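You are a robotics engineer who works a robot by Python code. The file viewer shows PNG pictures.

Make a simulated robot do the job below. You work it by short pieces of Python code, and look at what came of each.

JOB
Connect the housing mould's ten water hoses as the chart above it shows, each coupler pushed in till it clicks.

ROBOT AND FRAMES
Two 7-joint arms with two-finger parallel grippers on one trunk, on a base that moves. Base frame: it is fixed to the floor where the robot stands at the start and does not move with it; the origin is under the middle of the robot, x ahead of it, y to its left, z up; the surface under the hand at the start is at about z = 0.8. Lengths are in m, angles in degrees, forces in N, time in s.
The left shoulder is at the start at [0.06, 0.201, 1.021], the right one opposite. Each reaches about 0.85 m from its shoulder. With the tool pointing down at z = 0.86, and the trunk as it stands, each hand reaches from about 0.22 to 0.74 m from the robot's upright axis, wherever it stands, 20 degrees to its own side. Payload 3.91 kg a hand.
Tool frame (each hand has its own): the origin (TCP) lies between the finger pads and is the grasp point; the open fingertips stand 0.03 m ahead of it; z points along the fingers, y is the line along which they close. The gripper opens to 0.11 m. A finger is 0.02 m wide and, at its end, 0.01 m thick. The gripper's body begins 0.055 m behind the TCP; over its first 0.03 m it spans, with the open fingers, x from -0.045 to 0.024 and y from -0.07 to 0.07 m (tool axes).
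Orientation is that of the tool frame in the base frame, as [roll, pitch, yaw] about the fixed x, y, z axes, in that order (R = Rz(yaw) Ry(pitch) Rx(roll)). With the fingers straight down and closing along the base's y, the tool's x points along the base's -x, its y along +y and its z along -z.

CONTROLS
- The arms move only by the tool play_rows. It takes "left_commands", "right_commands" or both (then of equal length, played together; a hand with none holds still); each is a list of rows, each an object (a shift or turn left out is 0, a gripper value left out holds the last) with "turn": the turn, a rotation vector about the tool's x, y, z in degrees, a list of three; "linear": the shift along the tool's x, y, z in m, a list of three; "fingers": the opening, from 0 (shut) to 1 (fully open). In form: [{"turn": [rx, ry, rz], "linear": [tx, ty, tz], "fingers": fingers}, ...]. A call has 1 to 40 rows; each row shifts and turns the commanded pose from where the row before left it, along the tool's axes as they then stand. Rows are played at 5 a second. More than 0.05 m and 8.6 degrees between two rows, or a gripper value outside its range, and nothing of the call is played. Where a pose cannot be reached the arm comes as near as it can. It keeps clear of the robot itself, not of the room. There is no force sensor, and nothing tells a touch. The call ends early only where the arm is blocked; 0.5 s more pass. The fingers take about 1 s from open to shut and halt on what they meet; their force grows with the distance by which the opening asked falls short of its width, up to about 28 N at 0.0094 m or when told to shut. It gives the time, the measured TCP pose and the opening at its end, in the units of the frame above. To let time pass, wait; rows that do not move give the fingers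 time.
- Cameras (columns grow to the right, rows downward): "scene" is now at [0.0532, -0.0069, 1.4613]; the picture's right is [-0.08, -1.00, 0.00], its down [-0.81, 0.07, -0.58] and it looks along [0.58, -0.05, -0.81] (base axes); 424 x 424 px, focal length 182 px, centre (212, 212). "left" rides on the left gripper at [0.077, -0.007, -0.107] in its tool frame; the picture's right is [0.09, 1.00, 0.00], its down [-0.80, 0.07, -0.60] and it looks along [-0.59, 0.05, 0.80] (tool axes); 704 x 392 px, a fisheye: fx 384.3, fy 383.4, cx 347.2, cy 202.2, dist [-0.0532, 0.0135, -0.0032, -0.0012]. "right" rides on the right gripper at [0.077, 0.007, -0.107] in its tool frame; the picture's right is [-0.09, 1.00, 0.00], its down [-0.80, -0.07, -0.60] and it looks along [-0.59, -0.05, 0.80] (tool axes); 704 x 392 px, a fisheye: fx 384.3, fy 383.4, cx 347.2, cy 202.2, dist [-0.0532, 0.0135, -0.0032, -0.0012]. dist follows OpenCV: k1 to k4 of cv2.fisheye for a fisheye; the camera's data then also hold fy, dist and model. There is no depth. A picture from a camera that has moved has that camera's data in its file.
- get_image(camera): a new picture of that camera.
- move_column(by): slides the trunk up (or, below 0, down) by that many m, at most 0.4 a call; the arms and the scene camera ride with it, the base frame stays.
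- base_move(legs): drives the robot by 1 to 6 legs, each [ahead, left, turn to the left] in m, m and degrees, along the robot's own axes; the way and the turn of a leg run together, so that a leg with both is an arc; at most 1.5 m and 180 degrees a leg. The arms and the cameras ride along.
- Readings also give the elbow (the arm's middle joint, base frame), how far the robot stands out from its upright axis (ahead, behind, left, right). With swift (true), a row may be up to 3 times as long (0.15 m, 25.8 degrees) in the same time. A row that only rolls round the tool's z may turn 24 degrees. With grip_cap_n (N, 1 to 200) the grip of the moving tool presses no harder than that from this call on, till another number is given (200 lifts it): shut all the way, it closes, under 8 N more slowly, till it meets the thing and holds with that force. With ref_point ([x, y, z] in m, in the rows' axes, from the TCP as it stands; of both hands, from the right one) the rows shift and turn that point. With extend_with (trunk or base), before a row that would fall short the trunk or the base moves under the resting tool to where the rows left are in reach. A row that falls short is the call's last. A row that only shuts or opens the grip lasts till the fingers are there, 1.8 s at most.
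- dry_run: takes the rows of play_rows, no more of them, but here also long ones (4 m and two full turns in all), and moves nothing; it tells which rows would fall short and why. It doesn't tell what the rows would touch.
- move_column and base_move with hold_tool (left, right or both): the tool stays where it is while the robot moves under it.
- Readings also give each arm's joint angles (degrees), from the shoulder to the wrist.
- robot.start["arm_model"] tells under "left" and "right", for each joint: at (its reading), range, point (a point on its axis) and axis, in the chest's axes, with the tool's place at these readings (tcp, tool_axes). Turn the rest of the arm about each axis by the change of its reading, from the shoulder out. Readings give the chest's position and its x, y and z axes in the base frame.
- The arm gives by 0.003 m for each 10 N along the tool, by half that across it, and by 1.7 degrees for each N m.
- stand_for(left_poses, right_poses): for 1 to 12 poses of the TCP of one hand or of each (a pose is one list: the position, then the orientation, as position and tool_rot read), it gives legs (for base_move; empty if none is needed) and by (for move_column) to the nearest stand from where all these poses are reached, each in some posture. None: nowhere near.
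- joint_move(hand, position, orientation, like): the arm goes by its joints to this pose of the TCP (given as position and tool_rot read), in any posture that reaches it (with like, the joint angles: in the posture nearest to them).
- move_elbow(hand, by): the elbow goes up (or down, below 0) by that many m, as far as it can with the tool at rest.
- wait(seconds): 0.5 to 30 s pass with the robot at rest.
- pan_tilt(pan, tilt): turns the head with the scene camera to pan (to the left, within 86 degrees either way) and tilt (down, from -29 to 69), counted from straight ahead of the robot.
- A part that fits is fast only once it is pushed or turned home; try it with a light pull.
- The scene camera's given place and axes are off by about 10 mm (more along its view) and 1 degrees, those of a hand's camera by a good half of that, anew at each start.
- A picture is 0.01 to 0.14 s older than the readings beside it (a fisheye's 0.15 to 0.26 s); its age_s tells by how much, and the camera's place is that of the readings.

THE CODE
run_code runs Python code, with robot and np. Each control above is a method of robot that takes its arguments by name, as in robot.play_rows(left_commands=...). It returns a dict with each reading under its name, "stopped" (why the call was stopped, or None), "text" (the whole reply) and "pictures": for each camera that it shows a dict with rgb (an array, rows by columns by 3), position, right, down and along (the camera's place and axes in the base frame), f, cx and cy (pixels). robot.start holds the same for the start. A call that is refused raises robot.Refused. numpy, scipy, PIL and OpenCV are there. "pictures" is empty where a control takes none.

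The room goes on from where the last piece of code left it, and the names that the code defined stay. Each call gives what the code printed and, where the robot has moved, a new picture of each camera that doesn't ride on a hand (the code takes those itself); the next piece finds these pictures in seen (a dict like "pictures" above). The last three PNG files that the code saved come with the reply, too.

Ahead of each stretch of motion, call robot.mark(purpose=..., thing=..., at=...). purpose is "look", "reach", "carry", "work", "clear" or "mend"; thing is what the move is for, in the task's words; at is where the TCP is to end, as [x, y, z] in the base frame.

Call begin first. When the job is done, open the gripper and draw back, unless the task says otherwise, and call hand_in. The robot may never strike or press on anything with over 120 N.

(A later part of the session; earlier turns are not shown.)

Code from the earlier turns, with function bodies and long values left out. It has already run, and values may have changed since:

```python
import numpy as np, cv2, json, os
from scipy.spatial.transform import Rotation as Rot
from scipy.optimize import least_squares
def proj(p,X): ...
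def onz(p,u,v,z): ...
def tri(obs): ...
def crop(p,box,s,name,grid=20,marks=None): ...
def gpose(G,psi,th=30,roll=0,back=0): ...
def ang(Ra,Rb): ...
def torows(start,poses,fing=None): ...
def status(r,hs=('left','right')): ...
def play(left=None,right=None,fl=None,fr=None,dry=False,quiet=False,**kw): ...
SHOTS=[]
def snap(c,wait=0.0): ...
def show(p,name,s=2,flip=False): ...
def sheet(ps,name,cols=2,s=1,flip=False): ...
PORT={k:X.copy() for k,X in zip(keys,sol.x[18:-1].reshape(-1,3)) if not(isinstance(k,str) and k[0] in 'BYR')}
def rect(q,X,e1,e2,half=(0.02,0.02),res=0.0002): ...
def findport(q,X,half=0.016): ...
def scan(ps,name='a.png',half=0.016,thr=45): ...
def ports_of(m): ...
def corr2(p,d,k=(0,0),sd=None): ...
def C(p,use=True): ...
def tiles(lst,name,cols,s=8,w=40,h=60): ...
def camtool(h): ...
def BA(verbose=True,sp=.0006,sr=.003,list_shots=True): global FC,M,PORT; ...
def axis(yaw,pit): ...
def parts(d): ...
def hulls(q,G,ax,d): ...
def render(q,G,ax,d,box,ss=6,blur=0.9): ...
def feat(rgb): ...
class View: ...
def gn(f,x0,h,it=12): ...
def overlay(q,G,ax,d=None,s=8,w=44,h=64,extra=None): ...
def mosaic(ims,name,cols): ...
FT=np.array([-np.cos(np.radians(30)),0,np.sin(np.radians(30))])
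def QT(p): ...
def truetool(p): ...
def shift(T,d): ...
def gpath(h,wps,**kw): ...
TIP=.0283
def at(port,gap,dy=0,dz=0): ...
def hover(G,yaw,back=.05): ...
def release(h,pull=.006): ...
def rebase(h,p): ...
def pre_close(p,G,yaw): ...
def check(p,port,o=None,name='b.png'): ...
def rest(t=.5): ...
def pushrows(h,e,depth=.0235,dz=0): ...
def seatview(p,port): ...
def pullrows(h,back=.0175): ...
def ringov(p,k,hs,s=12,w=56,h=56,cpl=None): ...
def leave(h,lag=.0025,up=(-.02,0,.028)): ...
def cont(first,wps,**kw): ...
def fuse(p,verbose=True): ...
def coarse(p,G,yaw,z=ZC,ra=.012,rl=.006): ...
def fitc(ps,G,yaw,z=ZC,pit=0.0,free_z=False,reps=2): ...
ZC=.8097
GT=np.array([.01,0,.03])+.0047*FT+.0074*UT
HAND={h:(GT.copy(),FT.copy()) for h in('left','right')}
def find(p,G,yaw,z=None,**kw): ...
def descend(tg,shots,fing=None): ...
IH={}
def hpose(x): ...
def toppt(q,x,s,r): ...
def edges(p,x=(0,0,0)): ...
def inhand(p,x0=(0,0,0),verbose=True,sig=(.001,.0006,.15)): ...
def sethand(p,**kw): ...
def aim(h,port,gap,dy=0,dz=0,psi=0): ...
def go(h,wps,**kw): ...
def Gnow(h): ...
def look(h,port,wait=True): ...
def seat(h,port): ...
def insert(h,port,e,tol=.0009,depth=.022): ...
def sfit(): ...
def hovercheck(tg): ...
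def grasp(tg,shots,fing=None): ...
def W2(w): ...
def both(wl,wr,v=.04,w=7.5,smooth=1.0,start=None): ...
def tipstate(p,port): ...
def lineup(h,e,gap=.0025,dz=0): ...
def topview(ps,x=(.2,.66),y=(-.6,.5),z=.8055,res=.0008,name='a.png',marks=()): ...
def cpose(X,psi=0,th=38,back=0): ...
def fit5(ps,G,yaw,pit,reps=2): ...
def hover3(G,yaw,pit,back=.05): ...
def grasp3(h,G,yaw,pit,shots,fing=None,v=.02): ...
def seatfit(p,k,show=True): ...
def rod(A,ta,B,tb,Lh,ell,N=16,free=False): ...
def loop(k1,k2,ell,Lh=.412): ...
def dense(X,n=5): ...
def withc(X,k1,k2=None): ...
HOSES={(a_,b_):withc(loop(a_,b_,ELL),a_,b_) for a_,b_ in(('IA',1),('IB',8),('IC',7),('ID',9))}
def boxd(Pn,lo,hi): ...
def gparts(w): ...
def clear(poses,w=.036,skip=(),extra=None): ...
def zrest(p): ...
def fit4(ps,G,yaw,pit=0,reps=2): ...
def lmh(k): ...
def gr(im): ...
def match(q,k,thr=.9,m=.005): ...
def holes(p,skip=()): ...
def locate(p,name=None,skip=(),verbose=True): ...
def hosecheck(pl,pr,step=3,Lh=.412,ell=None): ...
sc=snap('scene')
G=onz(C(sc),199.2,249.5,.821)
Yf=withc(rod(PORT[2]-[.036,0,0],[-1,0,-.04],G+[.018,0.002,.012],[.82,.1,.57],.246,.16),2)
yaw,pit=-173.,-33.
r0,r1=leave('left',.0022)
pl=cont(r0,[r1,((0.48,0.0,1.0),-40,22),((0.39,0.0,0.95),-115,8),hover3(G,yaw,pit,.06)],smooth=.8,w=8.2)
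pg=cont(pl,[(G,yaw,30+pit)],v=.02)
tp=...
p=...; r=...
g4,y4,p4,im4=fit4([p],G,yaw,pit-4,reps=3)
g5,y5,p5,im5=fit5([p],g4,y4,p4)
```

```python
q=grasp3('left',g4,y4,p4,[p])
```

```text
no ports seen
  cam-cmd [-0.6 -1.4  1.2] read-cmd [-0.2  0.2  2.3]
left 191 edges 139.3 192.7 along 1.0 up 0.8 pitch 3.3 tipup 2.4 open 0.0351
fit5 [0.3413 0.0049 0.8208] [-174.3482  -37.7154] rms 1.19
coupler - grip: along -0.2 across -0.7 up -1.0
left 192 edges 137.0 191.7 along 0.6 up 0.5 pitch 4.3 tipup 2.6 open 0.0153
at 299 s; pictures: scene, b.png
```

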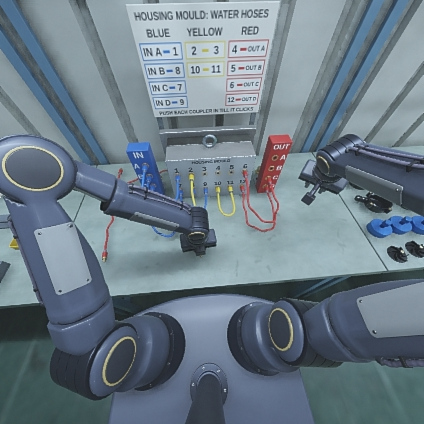

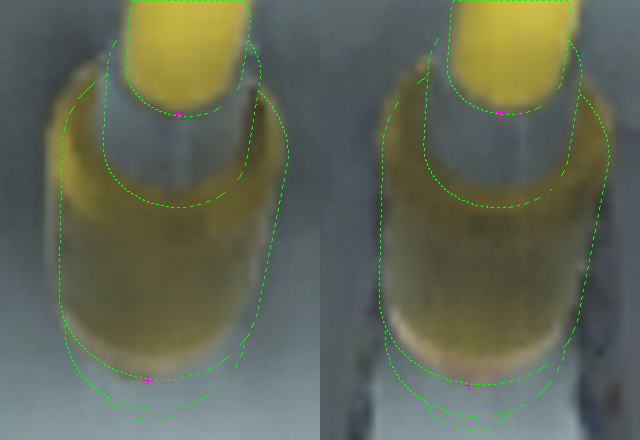

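```python
col=q['rgb'][125:200,329:337].astype(float).mean(1)
for i in range(52,72): print(125+i,np.round(col[i]),round((col[i,1]-col[i,2])/col[i].sum(),3),round((col[i,0]-col[i,1])/col[i].sum(),3))
```

```text
177 [93. 90. 58.] 0.131 0.011
178 [94. 91. 58.] 0.137 0.011
179 [98. 94. 59.] 0.142 0.013
180 [101.  97.  59.] 0.147 0.014
181 [102.  99.  59.] 0.154 0.013
182 [104. 100.  59.] 0.158 0.016
183 [108. 103.  60.] 0.161 0.017
184 [112. 106.  64.] 0.152 0.021
185 [119. 110.  70.] 0.133 0.03
186 [130. 118.  82.] 0.107 0.036
187 [138. 123.  92.] 0.088 0.042
188 [137. 121.  93.] 0.081 0.045
189 [133. 120.  95.] 0.071 0.038
190 [127. 120. 102.] 0.051 0.021
191 [123. 125. 116.] 0.025 -0.005
192 [119. 130. 129.] 0.003 -0.029
193 [118. 133. 137.] -0.008 -0.038
194 [120. 136. 140.] -0.012 -0.041
195 [121. 138. 142.] -0.012 -0.041
196 [124. 140. 144.] -0.01 -0.04
at 299 s; pictures: none, as the robot has not moved
```

```python
def fromedges(p,a,b,sig=(.001,.0006,.15)):
    q=QT(p);f=lambda x:np.r_[(toppt(q,x,-.020,.0042)[1]-.7-a)/.6,(toppt(q,x,.0105,.0083)[1]+.4-b)/.3,x/sig]
    x=least_squares(f,np.zeros(3),x_scale=[1e-3,1e-3,.02]).x;print(x[:2]*1e3,np.degrees(x[2]));HAND[p['cam']]=hpose(x);IH[p['cam']]=x;return x
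x=fromedges(q,137.0,185.3)
pl=go('left',[((0.338,-0.005,0.865),-168,6),((0.36,-0.055,0.915),-130,22),((0.405,-0.095,0.945),-88,30),((0.465,-0.09,0.955),-48,30),((0.515,-0.055,0.952),-14,30),aim('left',3,.035,dz=.002),aim('left',3,.012)],smooth=.8,w=8.2)
Y0=withc(np.array([PORT[2]-[.036,0,0],PORT[2]-[.1,0,.005]]),2)
clear(pl,w=.017,extra={'Y0':Y0})
for T in pl[::3]:
    g=T[0]+T[1]@GT;ax=T[1]@FT;X=rod(PORT[2]-[.036,0,0],[-1,0,-.04],g-.0215*ax,-ax,.246,.25)
    dm=min((round(float(np.linalg.norm(dense(X)[:,None]-H[None],axis=2).min()),3),str(k)) for k,H in HOSES.items())
    print(np.round(g,3),'chord %.3f'%np.linalg.norm(X[0]-X[-1]),np.round(X.min(0),3),np.round(X.max(0),3),dm)
r=play(left=pl,dry=True);print(len(pl))
```

```text
[-1.1676 -0.8161] -1.991290543347032
finger-Y0 23mm@24; finger-wall 27mm@24; cam-Y0 43mm@3; body-wall 49mm@24; body-Y0 59mm@24; cam-('IA', 1) 66mm@0 of 25
[0.339 0.002 0.834] chord 0.239 [0.357 0.005 0.845] [0.574 0.02  0.945] (0.053, "('IA', 1)")
[ 0.346 -0.023  0.883] chord 0.219 [ 0.364 -0.014  0.89 ] [0.574 0.045 0.95 ] (0.043, "('IA', 1)")
[ 0.359 -0.051  0.911] chord 0.210 [ 0.373 -0.036  0.915] [0.574 0.048 0.945] (0.038, "('IA', 1)")
[ 0.382 -0.075  0.93 ] chord 0.199 [ 0.389 -0.054  0.931] [0.574 0.044 0.945] (0.04, "('IA', 1)")
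[ 0.408 -0.094  0.945] chord 0.190 [ 0.406 -0.072  0.942] [0.574 0.035 0.945] (0.044, "('IA', 1)")
[ 0.444 -0.092  0.951] chord 0.168 [ 0.418 -0.073  0.943] [0.574 0.037 0.951] (0.043, "('IA', 1)")
[ 0.479 -0.08   0.954] chord 0.142 [ 0.427 -0.067  0.942] [0.574 0.038 0.954] (0.042, "('IA', 1)")
[ 0.515 -0.055  0.952] chord 0.106 [ 0.437 -0.05   0.94 ] [0.574 0.042 0.952] (0.039, "('IA', 1)")
[ 0.571 -0.034  0.946] chord 0.059 [ 0.458 -0.036  0.94 ] [0.574 0.035 0.945] (0.041, "('IA', 1)")
every row is in reach
25
at 299 s; pictures: scene
```

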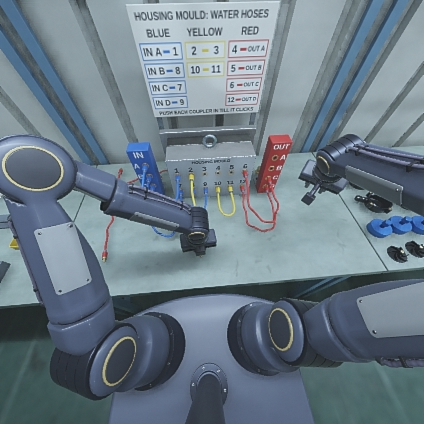

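```python
robot.mark(purpose='carry',thing='yellow coupler to port 3',at=[float(x) for x in pl[-1][0]])
r=play(left=pl)
p,e,im=look('left',3);mosaic([im,cv2.resize(seatfit(p,2),(900,900))],'b.png',2);show(p,'a.png',flip=True)
```

```text
left tcp [ 0.5599 -0.0339  0.9683] err_mm [ 1.1  0.3 -1. ] rot_err [-0.25 -0.01 -0.06] open 0.0153 q [-52.2, 47.6, -28.3, 87.3, -22.7, 33.3, 47.1] elb [0.2118, 0.0929, 1.3019]
t 304.4 chest [0.0023, -0.0012, 1.0197] stopped None
193 left marks [4, 5, 'n1', 'n2', 'n5', 'n6', 'n8', 'n12'] res 0.15 corr [ 0.04  0.26 -0.59] [-0.08 -0.05  0.09]
left 193 edges 136.9 185.0 along -1.3 up -0.9 pitch -2.2 tipup -2.0 open 0.0153
left tip - port 3 mm [-11.03  -0.41  -0.64] yaw -0.11 pitch -0.25
2 shot 193 depth past nominal 2.4 mm, yaw -6.8 pitch 1.1
at 305 s; pictures: scene, b.png, a.png
```

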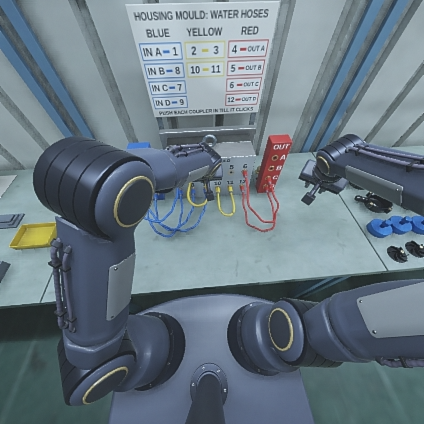

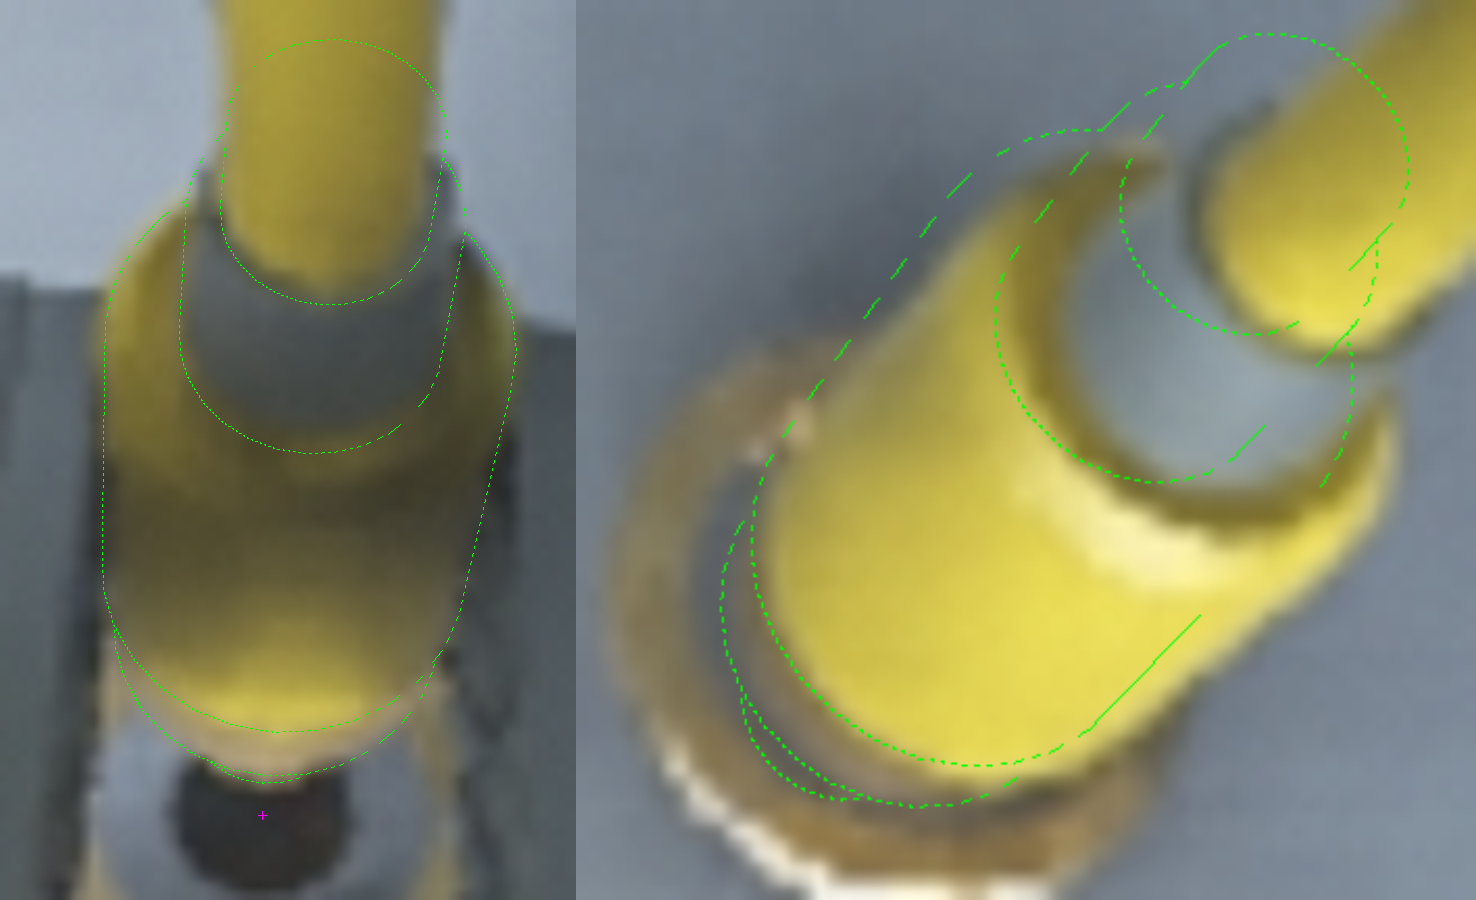

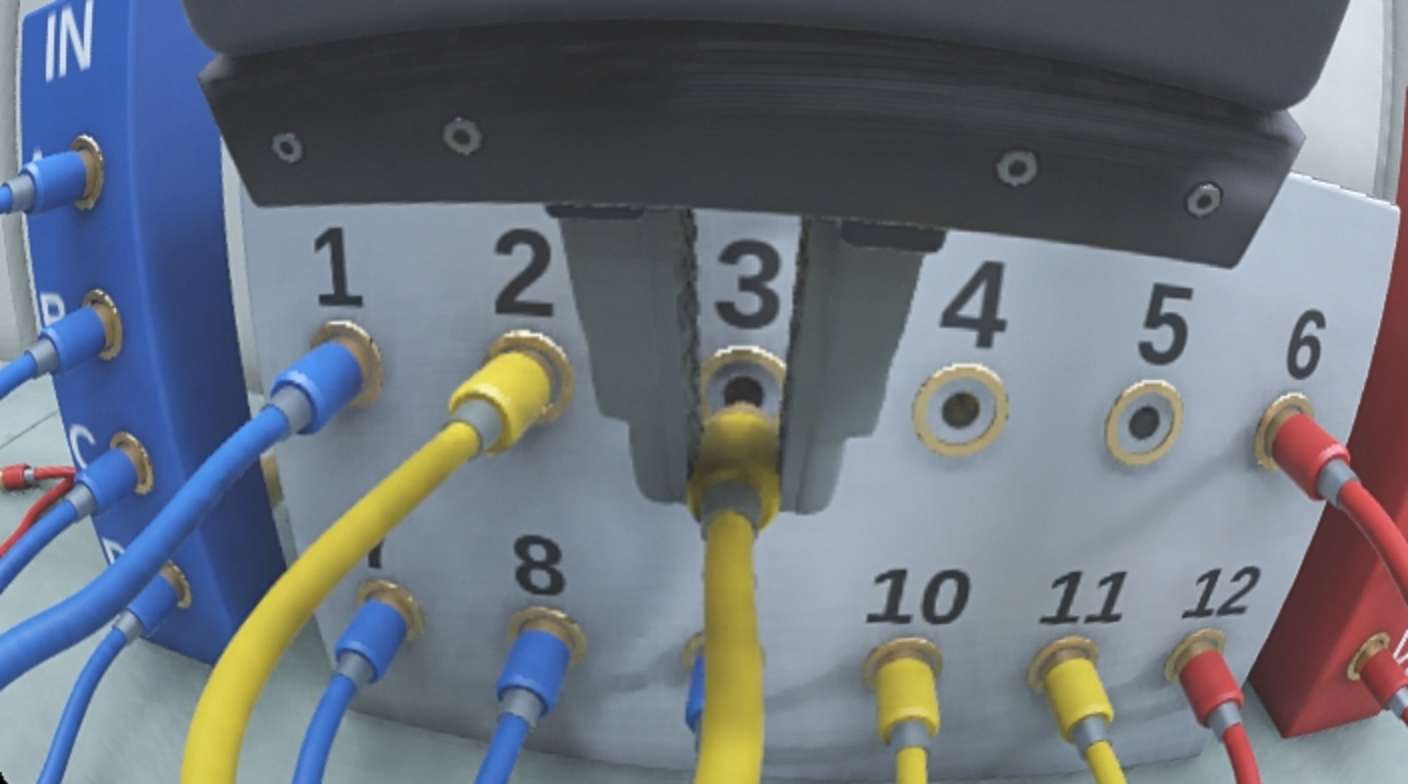

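```python
oo=[seatfit(p,k) for k in (6,8,1,'IA','IB','IC')]
robot.mark(purpose='work',thing='yellow coupler into port 3',at=[float(x) for x in aim('left',3,-.012)[0]])
ok=insert('left',3,e,tol=.0012);print(ok)
mosaic(oo,'a.png',3)
HOSES[(2,3)]=withc(loop(2,3,.25,.25),2,3);X=HOSES[(2,3)];print(np.round(X.min(0),3),np.round(X.max(0),3))
```

```text
6 shot 193 depth past nominal 1.4 mm, yaw 2.3 pitch 2.1
8 shot 193 depth past nominal 0.9 mm, yaw -0.3 pitch 2.8
1 shot 193 depth past nominal 1.4 mm, yaw -1.2 pitch 2.7
IA shot 193 depth past nominal -1.3 mm, yaw 4.7 pitch 1.6
IB shot 193 depth past nominal -1.2 mm, yaw 4.3 pitch 1.0
IC shot 193 depth past nominal -1.2 mm, yaw 4.3 pitch -1.1
194 left marks [4, 5, 'n1', 'n2', 'n5', 'n6', 'n8', 'n12'] res 0.11 corr [-0.17  2.21 -0.72] [-0.17 -0.01  0.11]
left 194 edges 136.8 184.9 along -1.3 up -0.9 pitch -2.3 tipup -2.0 open 0.0153
left tip - port 3 mm [-2.67  1.   -0.97] yaw -0.12 pitch -0.24
195 left marks [4, 5, 'n1', 'n2', 'n5', 'n6', 'n8', 'n12'] res 0.13 corr [-0.47  0.23 -0.52] [-0.27 -0.05  0.18]
left 195 edges 136.7 184.9 along -1.3 up -0.9 pitch -2.1 tipup -2.0 open 0.0153
left tip - port 3 mm [-1.53 -0.46 -0.64] yaw -0.13 pitch -0.13
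left 196 edges 135.2 185.5 along -1.3 up -0.9 pitch -0.4 tipup -1.1 open 0.0152
left tip - port 3 mm [11.49 -0.01 -0.45] yaw 0.12 pitch -1.36
lag 10.5
left 197 edges 135.5 185.5 along -1.2 up -0.9 pitch -0.7 tipup -1.2 open 0.0152
left tip - port 3 mm [11.3  -0.01 -0.24] yaw 0.24 pitch 0.14
moved under the pull -0.2 mm
True
[ 0.468 -0.043  0.94 ] [0.606 0.028 0.945]
at 310 s; pictures: scene, b.png, a.png
```

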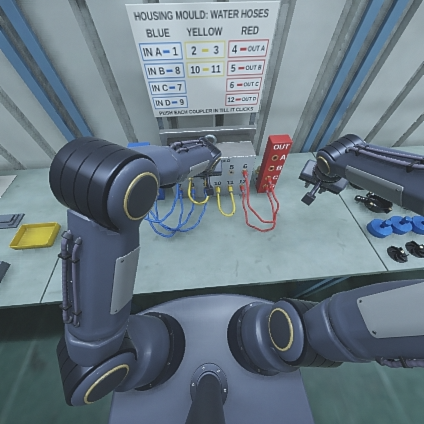

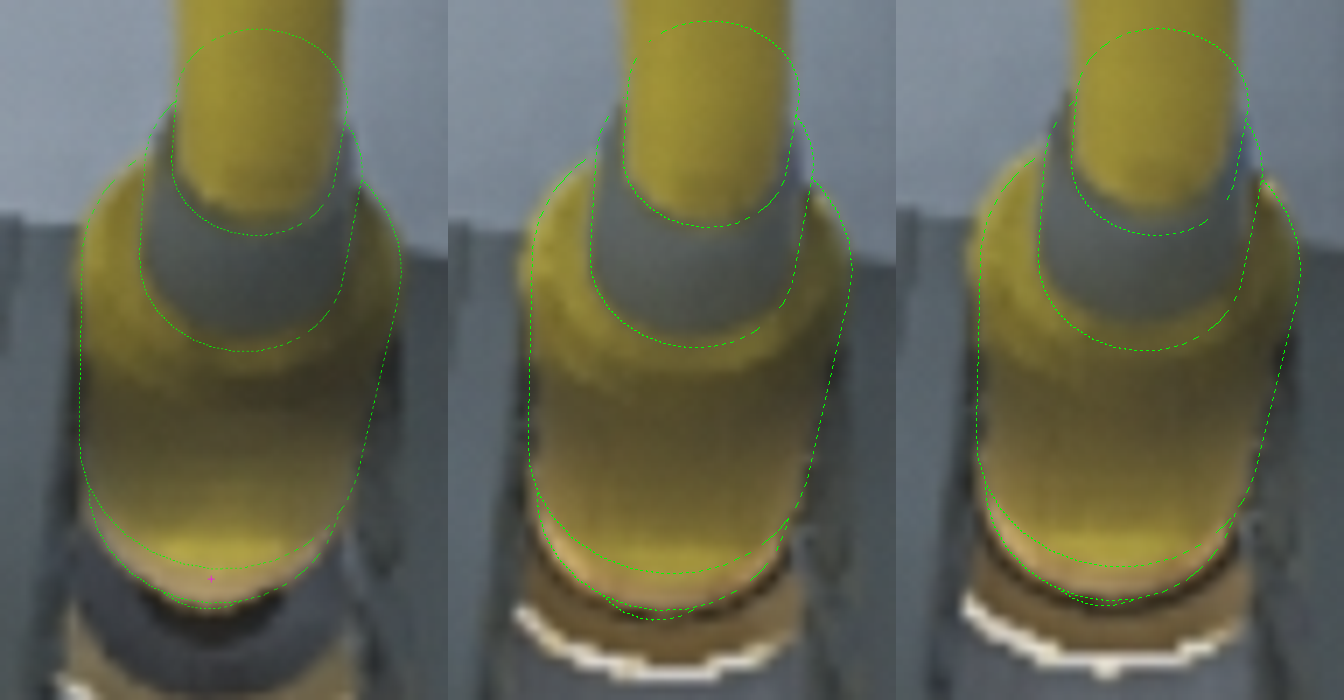

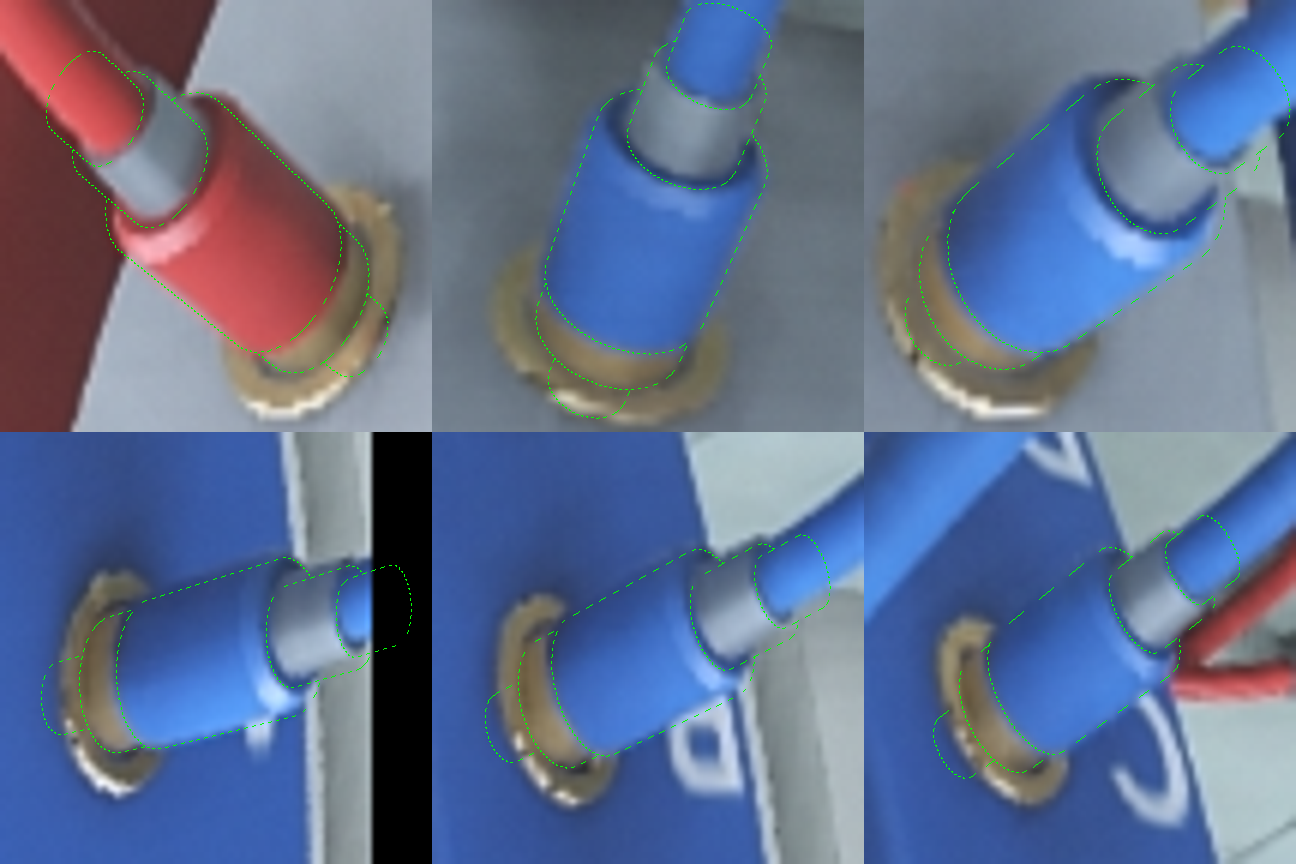

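```python
sc=snap('scene');sc0=SHOTS[175] if SHOTS[175]['cam']=='scene' else None
ids=[i for i,q in enumerate(SHOTS) if q['cam']=='scene'];print(ids)
topview([sc,SHOTS[ids[-2]]],x=(.28,.9),y=(-.1,.75),z=.807,res=.001,name='a.png')
crop(sc,(80,150,180,275),8,'b.png',grid=10)
```

```text
[0, 5, 8, 11, 81, 101, 106, 125, 129, 131, 143, 154, 167, 189, 198]
at 310 s; pictures: a.png, b.png
```

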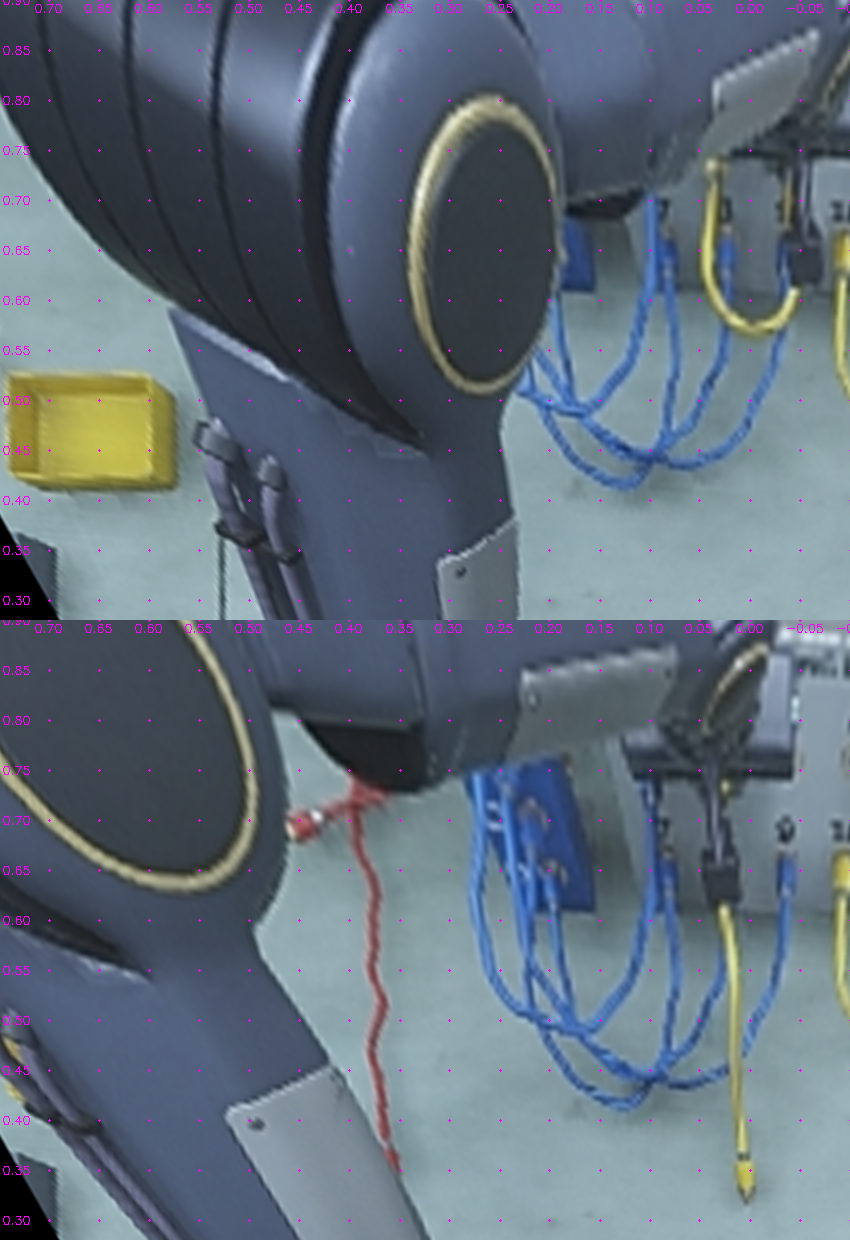

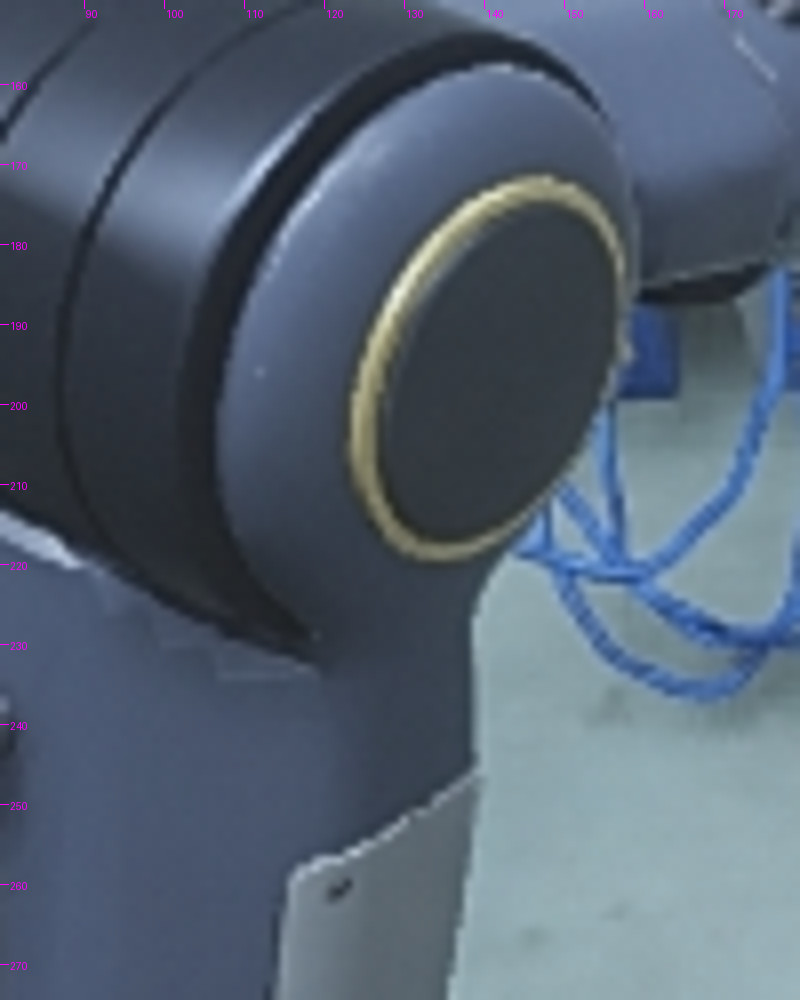

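```python
topview([SHOTS[167]],x=(.26,.92),y=(-.05,.7),z=.807,res=.0007,name='a.png')
for i,q in enumerate(SHOTS):
    if q['cam']=='left' and q['position'][1]>.2: print(i,np.round(q['position'],2).tolist(),np.round(q['along'],2).tolist())
```

```text
77 [0.38, 0.22, 1.03] [0.87, 0.29, -0.4]
117 [0.36, 0.22, 1.12] [0.87, 0.29, -0.4]
132 [0.4, 0.27, 0.97] [0.01, 0.77, -0.64]
133 [0.4, 0.28, 0.92] [-0.0, 0.78, -0.62]
134 [0.4, 0.28, 0.92] [0.0, 0.78, -0.62]
144 [0.38, 0.22, 0.92] [0.49, 0.77, -0.4]
145 [0.39, 0.22, 0.89] [0.49, 0.78, -0.4]
146 [0.39, 0.22, 0.89] [0.49, 0.78, -0.4]
at 310 s; pictures: a.png
```

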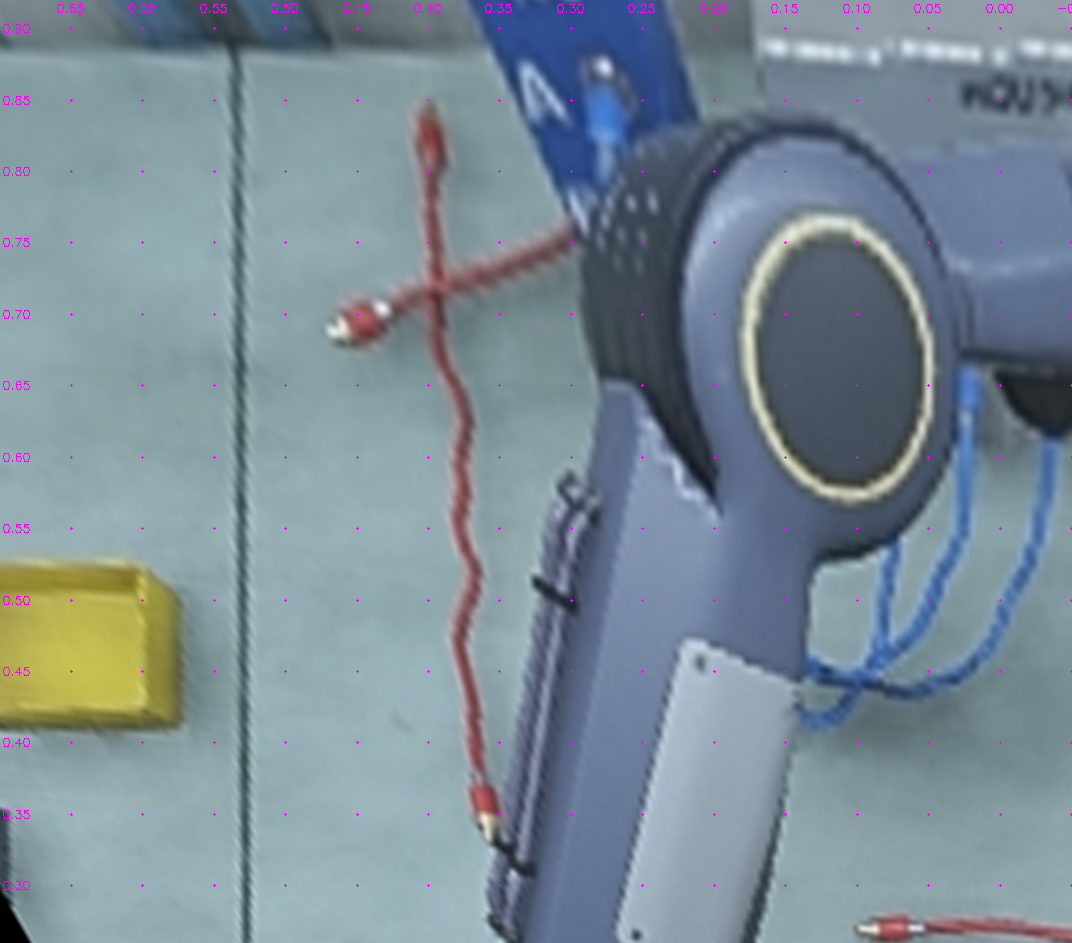

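```python
sheet([SHOTS[144],SHOTS[117],SHOTS[77]],'a.png',cols=1,s=1.7,flip=True)
crop(SHOTS[0],(90,140,200,270),8,'b.png',grid=10)
for psi,th in ((110,30),(110,15),(110,0),(90,30),(70,30),(60,35),(50,40)):
    T=gpose(np.array([.693,.445,.81]),psi,th)
    rp=Rot.from_matrix(T[1]).as_euler('xyz',degrees=True)
    r=robot.stand_for(left_poses=[[*map(float,T[0]),*map(float,rp)]]);print(psi,th,r['text'][:200])
```

```text
110 30 legs: [[0.15, 0.0, 0.0], [0.0, 0.0, -15.0]]
by: 0.1
110 15 legs: [[0.15, 0.075, 0.0]]
by: 0.1
110 0 legs: [[0.15, 0.075, 0.0]]
by: 0.1
90 30 legs: [[0.15, 0.0, 0.0]]
by: 0.1
70 30 legs: [[0.15, 0.0, 0.0]]
by: 0.1
60 35 legs: [[0.075, 0.0, 0.0]]
by: 0.1
50 40 legs: [[0.075, 0.0, 0.0]]
by: 0.1
at 310 s; pictures: scene, a.png, b.png
```

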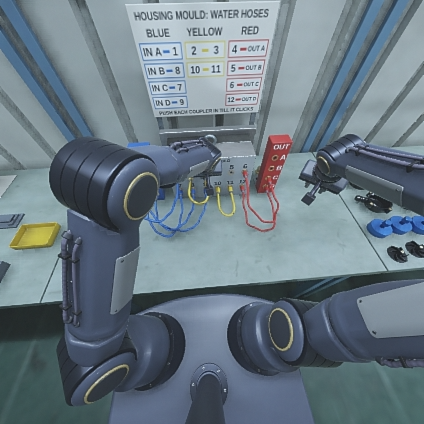

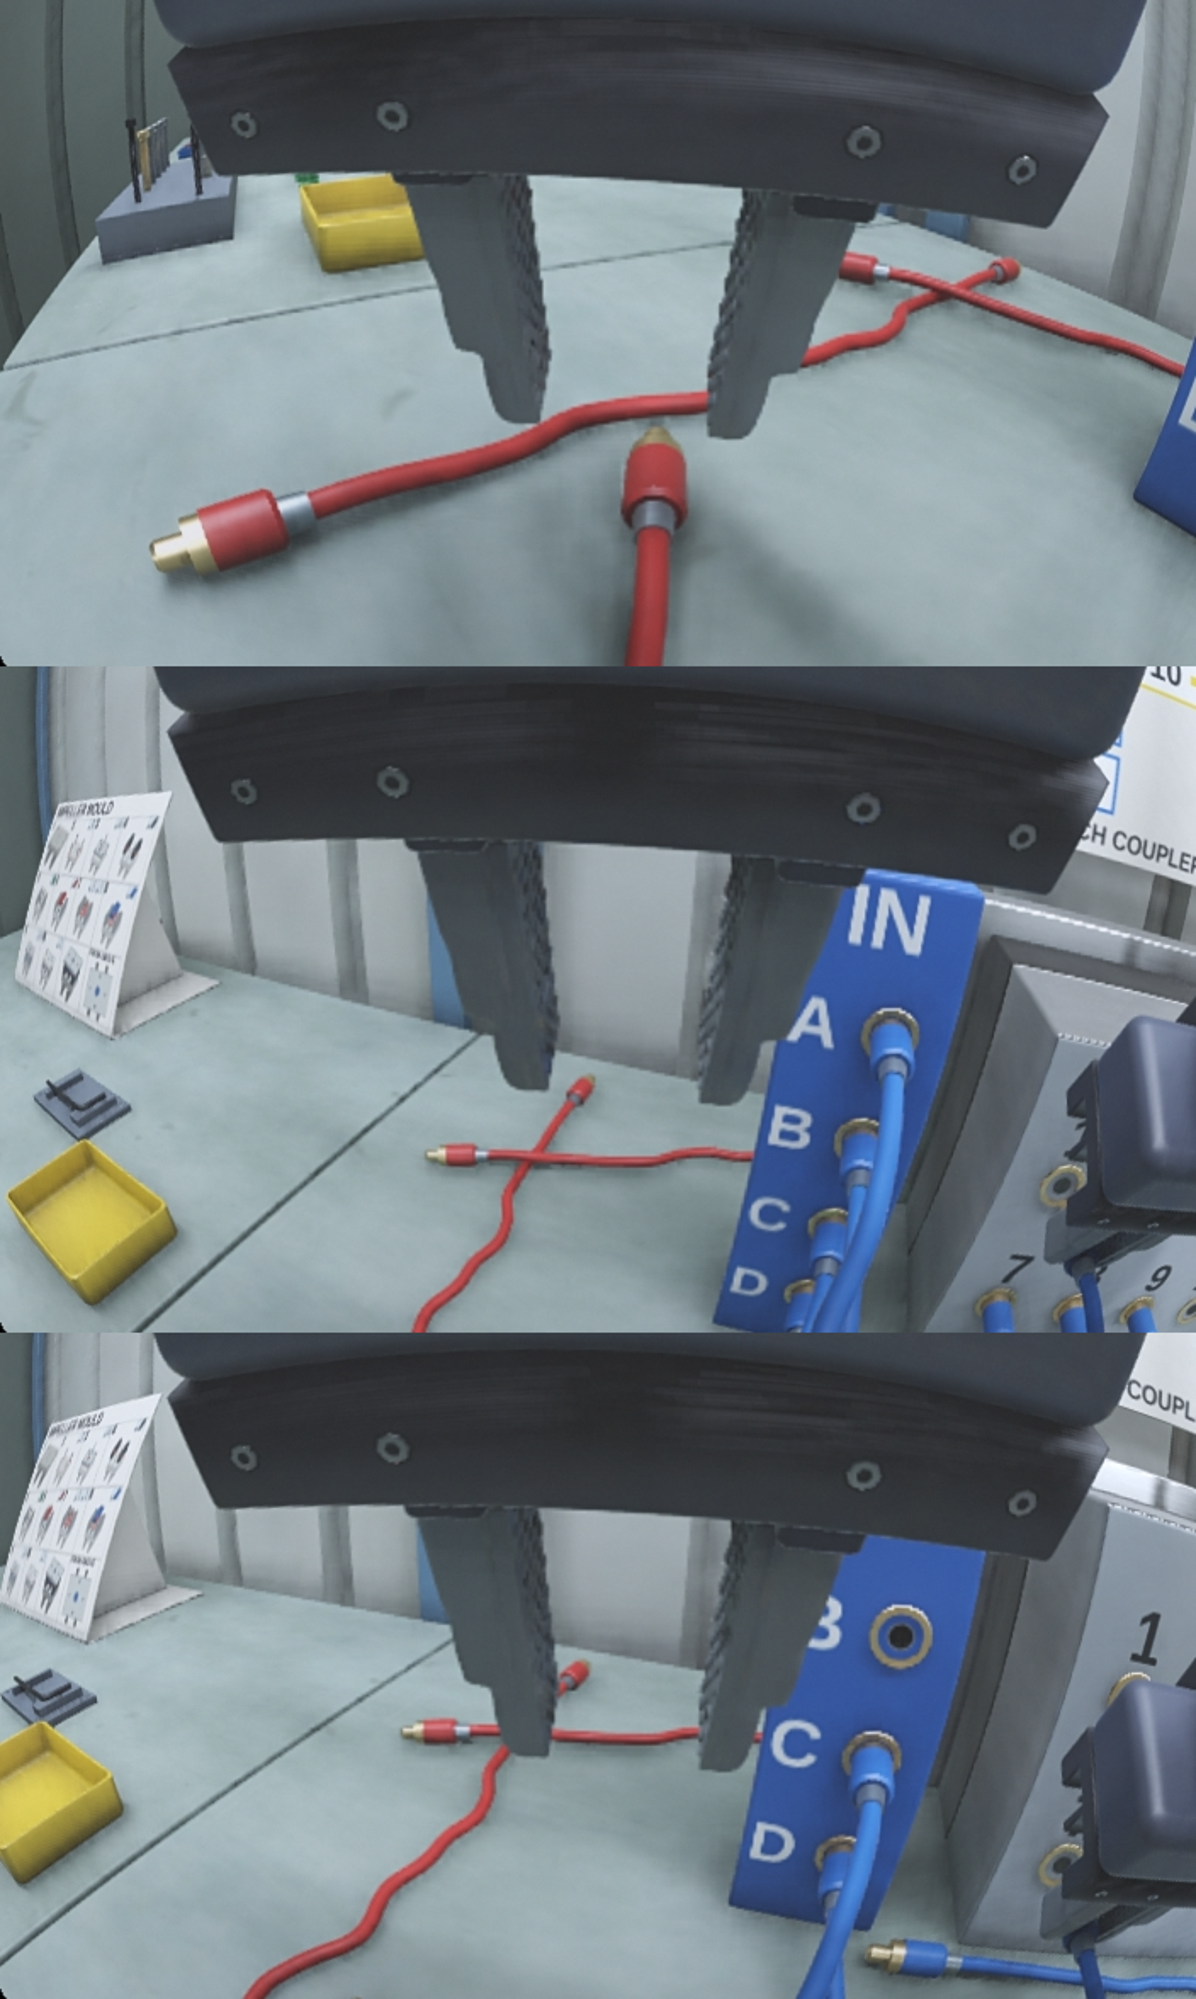

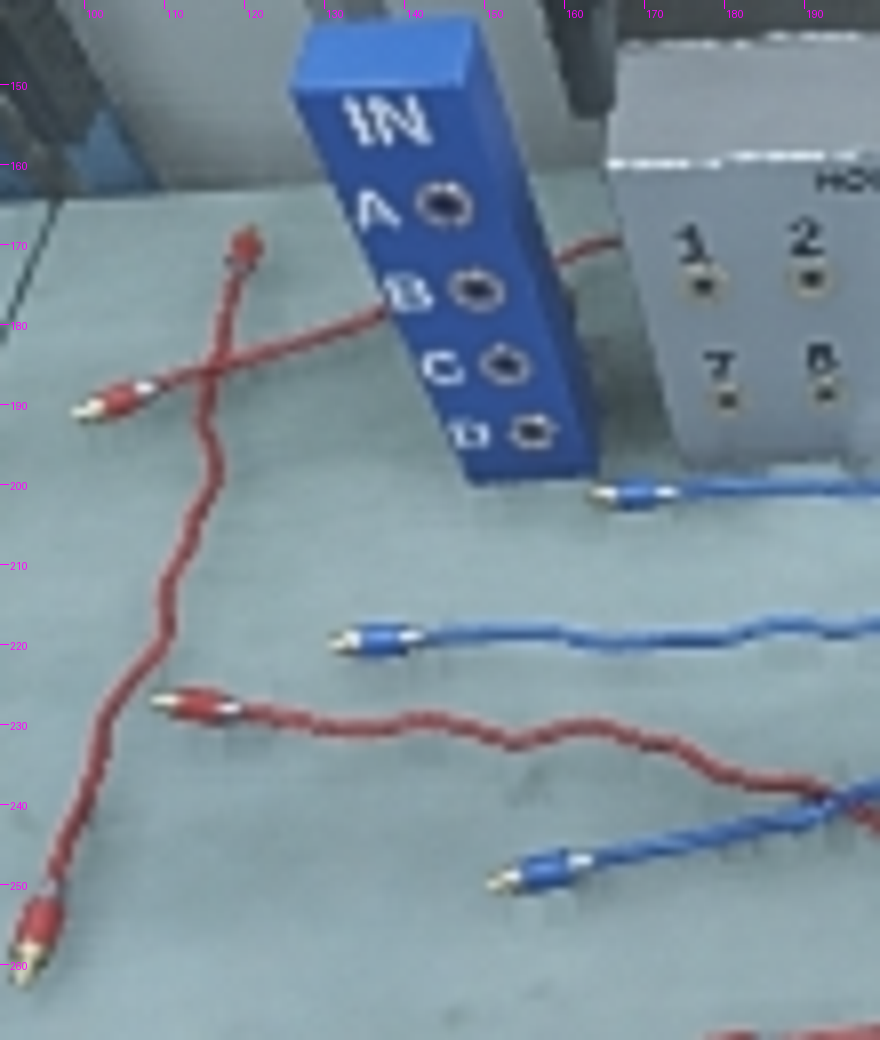

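```python
tg={'left':(np.array([.357,.360,ZC]),-172.)}
r0,r1=leave('left',.0022)
pl=cont(r0,[r1,((0.46,-0.02,1.02),-15),((0.335,0.09,0.99),-65),((0.315,0.27,0.93),-130),hover(*tg['left'])],smooth=.8,w=8.2)
clear(pl);clear(pl[5:]);print(len(pl))
r=play(left=pl,dry=True)
tp=[pl[i] for i in (5,10,15,20,-1)]+[gpose(*w) for w in [tg['left'],((0.275,0.335,0.82),-160),((0.255,0.2,0.82),-125),((0.265,0.0,0.82),-95),((0.29,-0.2,0.811),-90)]]
r=play(left=tp,dry=True)
```

```text
finger-wall 4mm@0; finger-(2, 3) 13mm@0; body-wall 32mm@0; cam-(2, 3) 51mm@0; body-(2, 3) 56mm@0; finger-('IA', 1) 67mm@0 of 28
finger-(2, 3) 44mm@0; finger-wall 77mm@0; finger-('IA', 1) 81mm@12; body-('IA', 1) 87mm@18; body-(2, 3) 112mm@0; body-wall 114mm@0 of 23
28
every row is in reach
every row is in reach
at 310 s; pictures: scene
```

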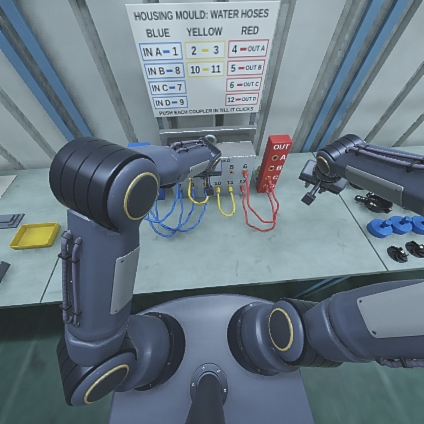

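```python
robot.mark(purpose='reach',thing='red hose for 5 - OUT B, near coupler',at=[float(x) for x in pl[-1][0]])
r=play(left=pl,fl=.32)
a=hovercheck(tg);print(tg)
```

```text
left tcp [0.393  0.3655 0.8743] err_mm [ 0.3  0.5 -2.3] rot_err [-0.34 -0.05  0.4 ] open 0.0351 q [28.5, 37.7, 12.4, 87.6, -28.7, 83.2, -172.7] elb [0.2421, 0.3854, 1.2385]
t 317.0 chest [0.0019, -0.0003, 1.0214] stopped None
no ports seen
  cam-cmd [-1.1  0.3 -3.5] read-cmd [ 0.3  0.5 -2.3]
fit [0.3568 0.3619 0.8097] yaw -171.0 pitch 0.0 rms 1.40
{'left': (array([0.3568, 0.3619, 0.8097]), np.float64(-170.98514441068582))}
at 317 s; pictures: scene, a.png, b.png
```

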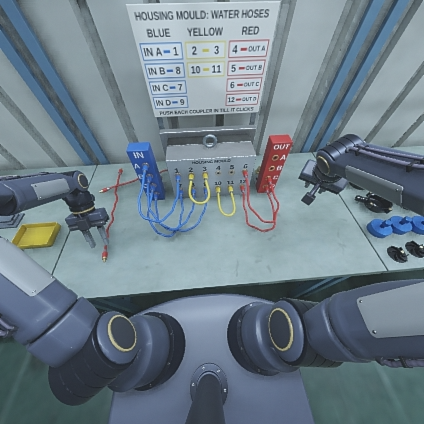

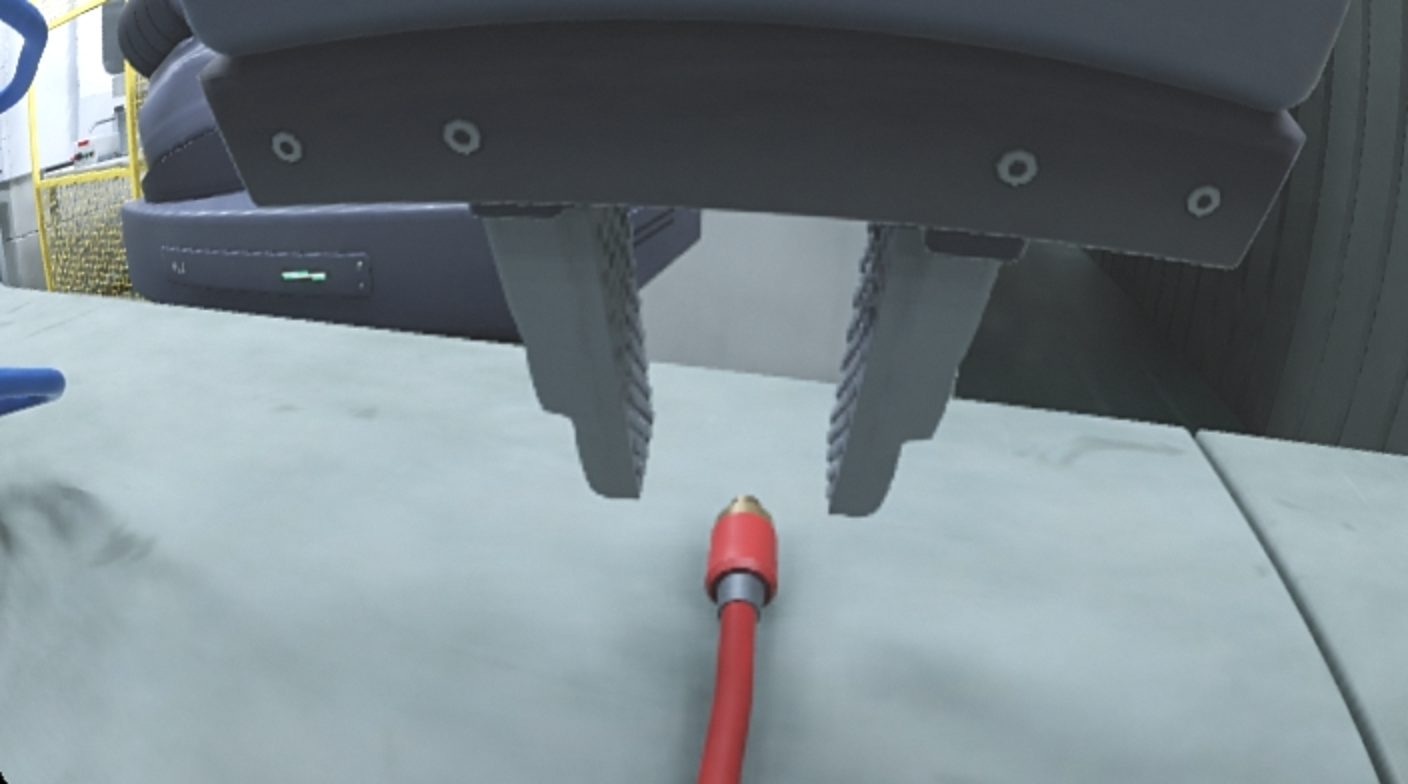

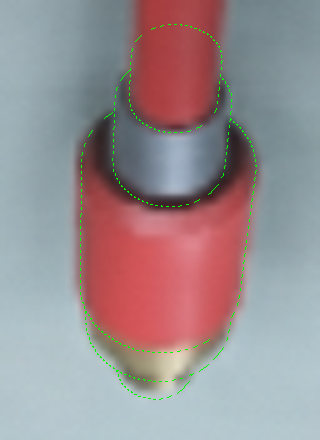

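```python
a=grasp(tg,a)
if a is not None:
    pl=go('left',[((0.335,0.358,0.817),-171),((0.255,0.335,0.818),-160),((0.245,0.22,0.818),-130),((0.255,0.03,0.818),-100),((0.28,-0.15,0.818),-91),((0.285,-0.19,0.8115),-90)],smooth=1.0,v=.035)
    clear(pl,w=.017);r=play(left=pl,dry=True);print(len(pl))
    if 'every row' in r['text']:
        robot.mark(purpose='carry',thing='red hose for 5 - OUT B, to the front of the bench',at=[float(x) for x in pl[-1][0]])
        r=play(left=pl);rest()
        sc=snap('scene');topview([sc],x=(.18,.9),y=(-.35,.7),z=.807,res=.0008,name='a.png')
        p=snap('left');mosaic([sethand(p)],'b.png',1)
```

```text
no ports seen
  cam-cmd [-1.3  1.   1.5] read-cmd [-0.9  1.2  1.3]
fit [0.3574 0.362  0.8097] yaw -170.7 pitch 0.0 rms 1.72
left 200 edges 132.9 183.9 along -1.4 up -1.6 pitch -0.0 tipup -1.6 open 0.0351
left coupler - grip: along -1.4 across 1.0 up -1.0
left 201 edges 138.5 188.8 along -0.1 up -0.1 pitch 0.2 tipup 0.0 open 0.015
body-('IA', 1) 76mm@9; body-(6, 'OC') 88mm@19; wrist-('IA', 1) 94mm@9; body-('IB', 8) 98mm@9; body-('IC', 7) 99mm@8; finger-(12, 'OD') 103mm@19 of 20
every row is in reach
20
left tcp [ 0.2844 -0.1795  0.8343] err_mm [-0.6 -0.5 -0.8] rot_err [ 0.4   0.17 -0.3 ] open 0.015 q [-44.9, 53.5, 5.2, 113.5, 21.9, 6.6, -64.1] elb [0.2518, 0.0908, 1.273]
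t 325.5 chest [0.001, -0.0014, 1.0212] stopped None
left 203 edges 140.0 188.0 along -0.2 up -0.1 pitch -1.6 tipup -0.9 open 0.015
at 326 s; pictures: scene, a.png, b.png
```

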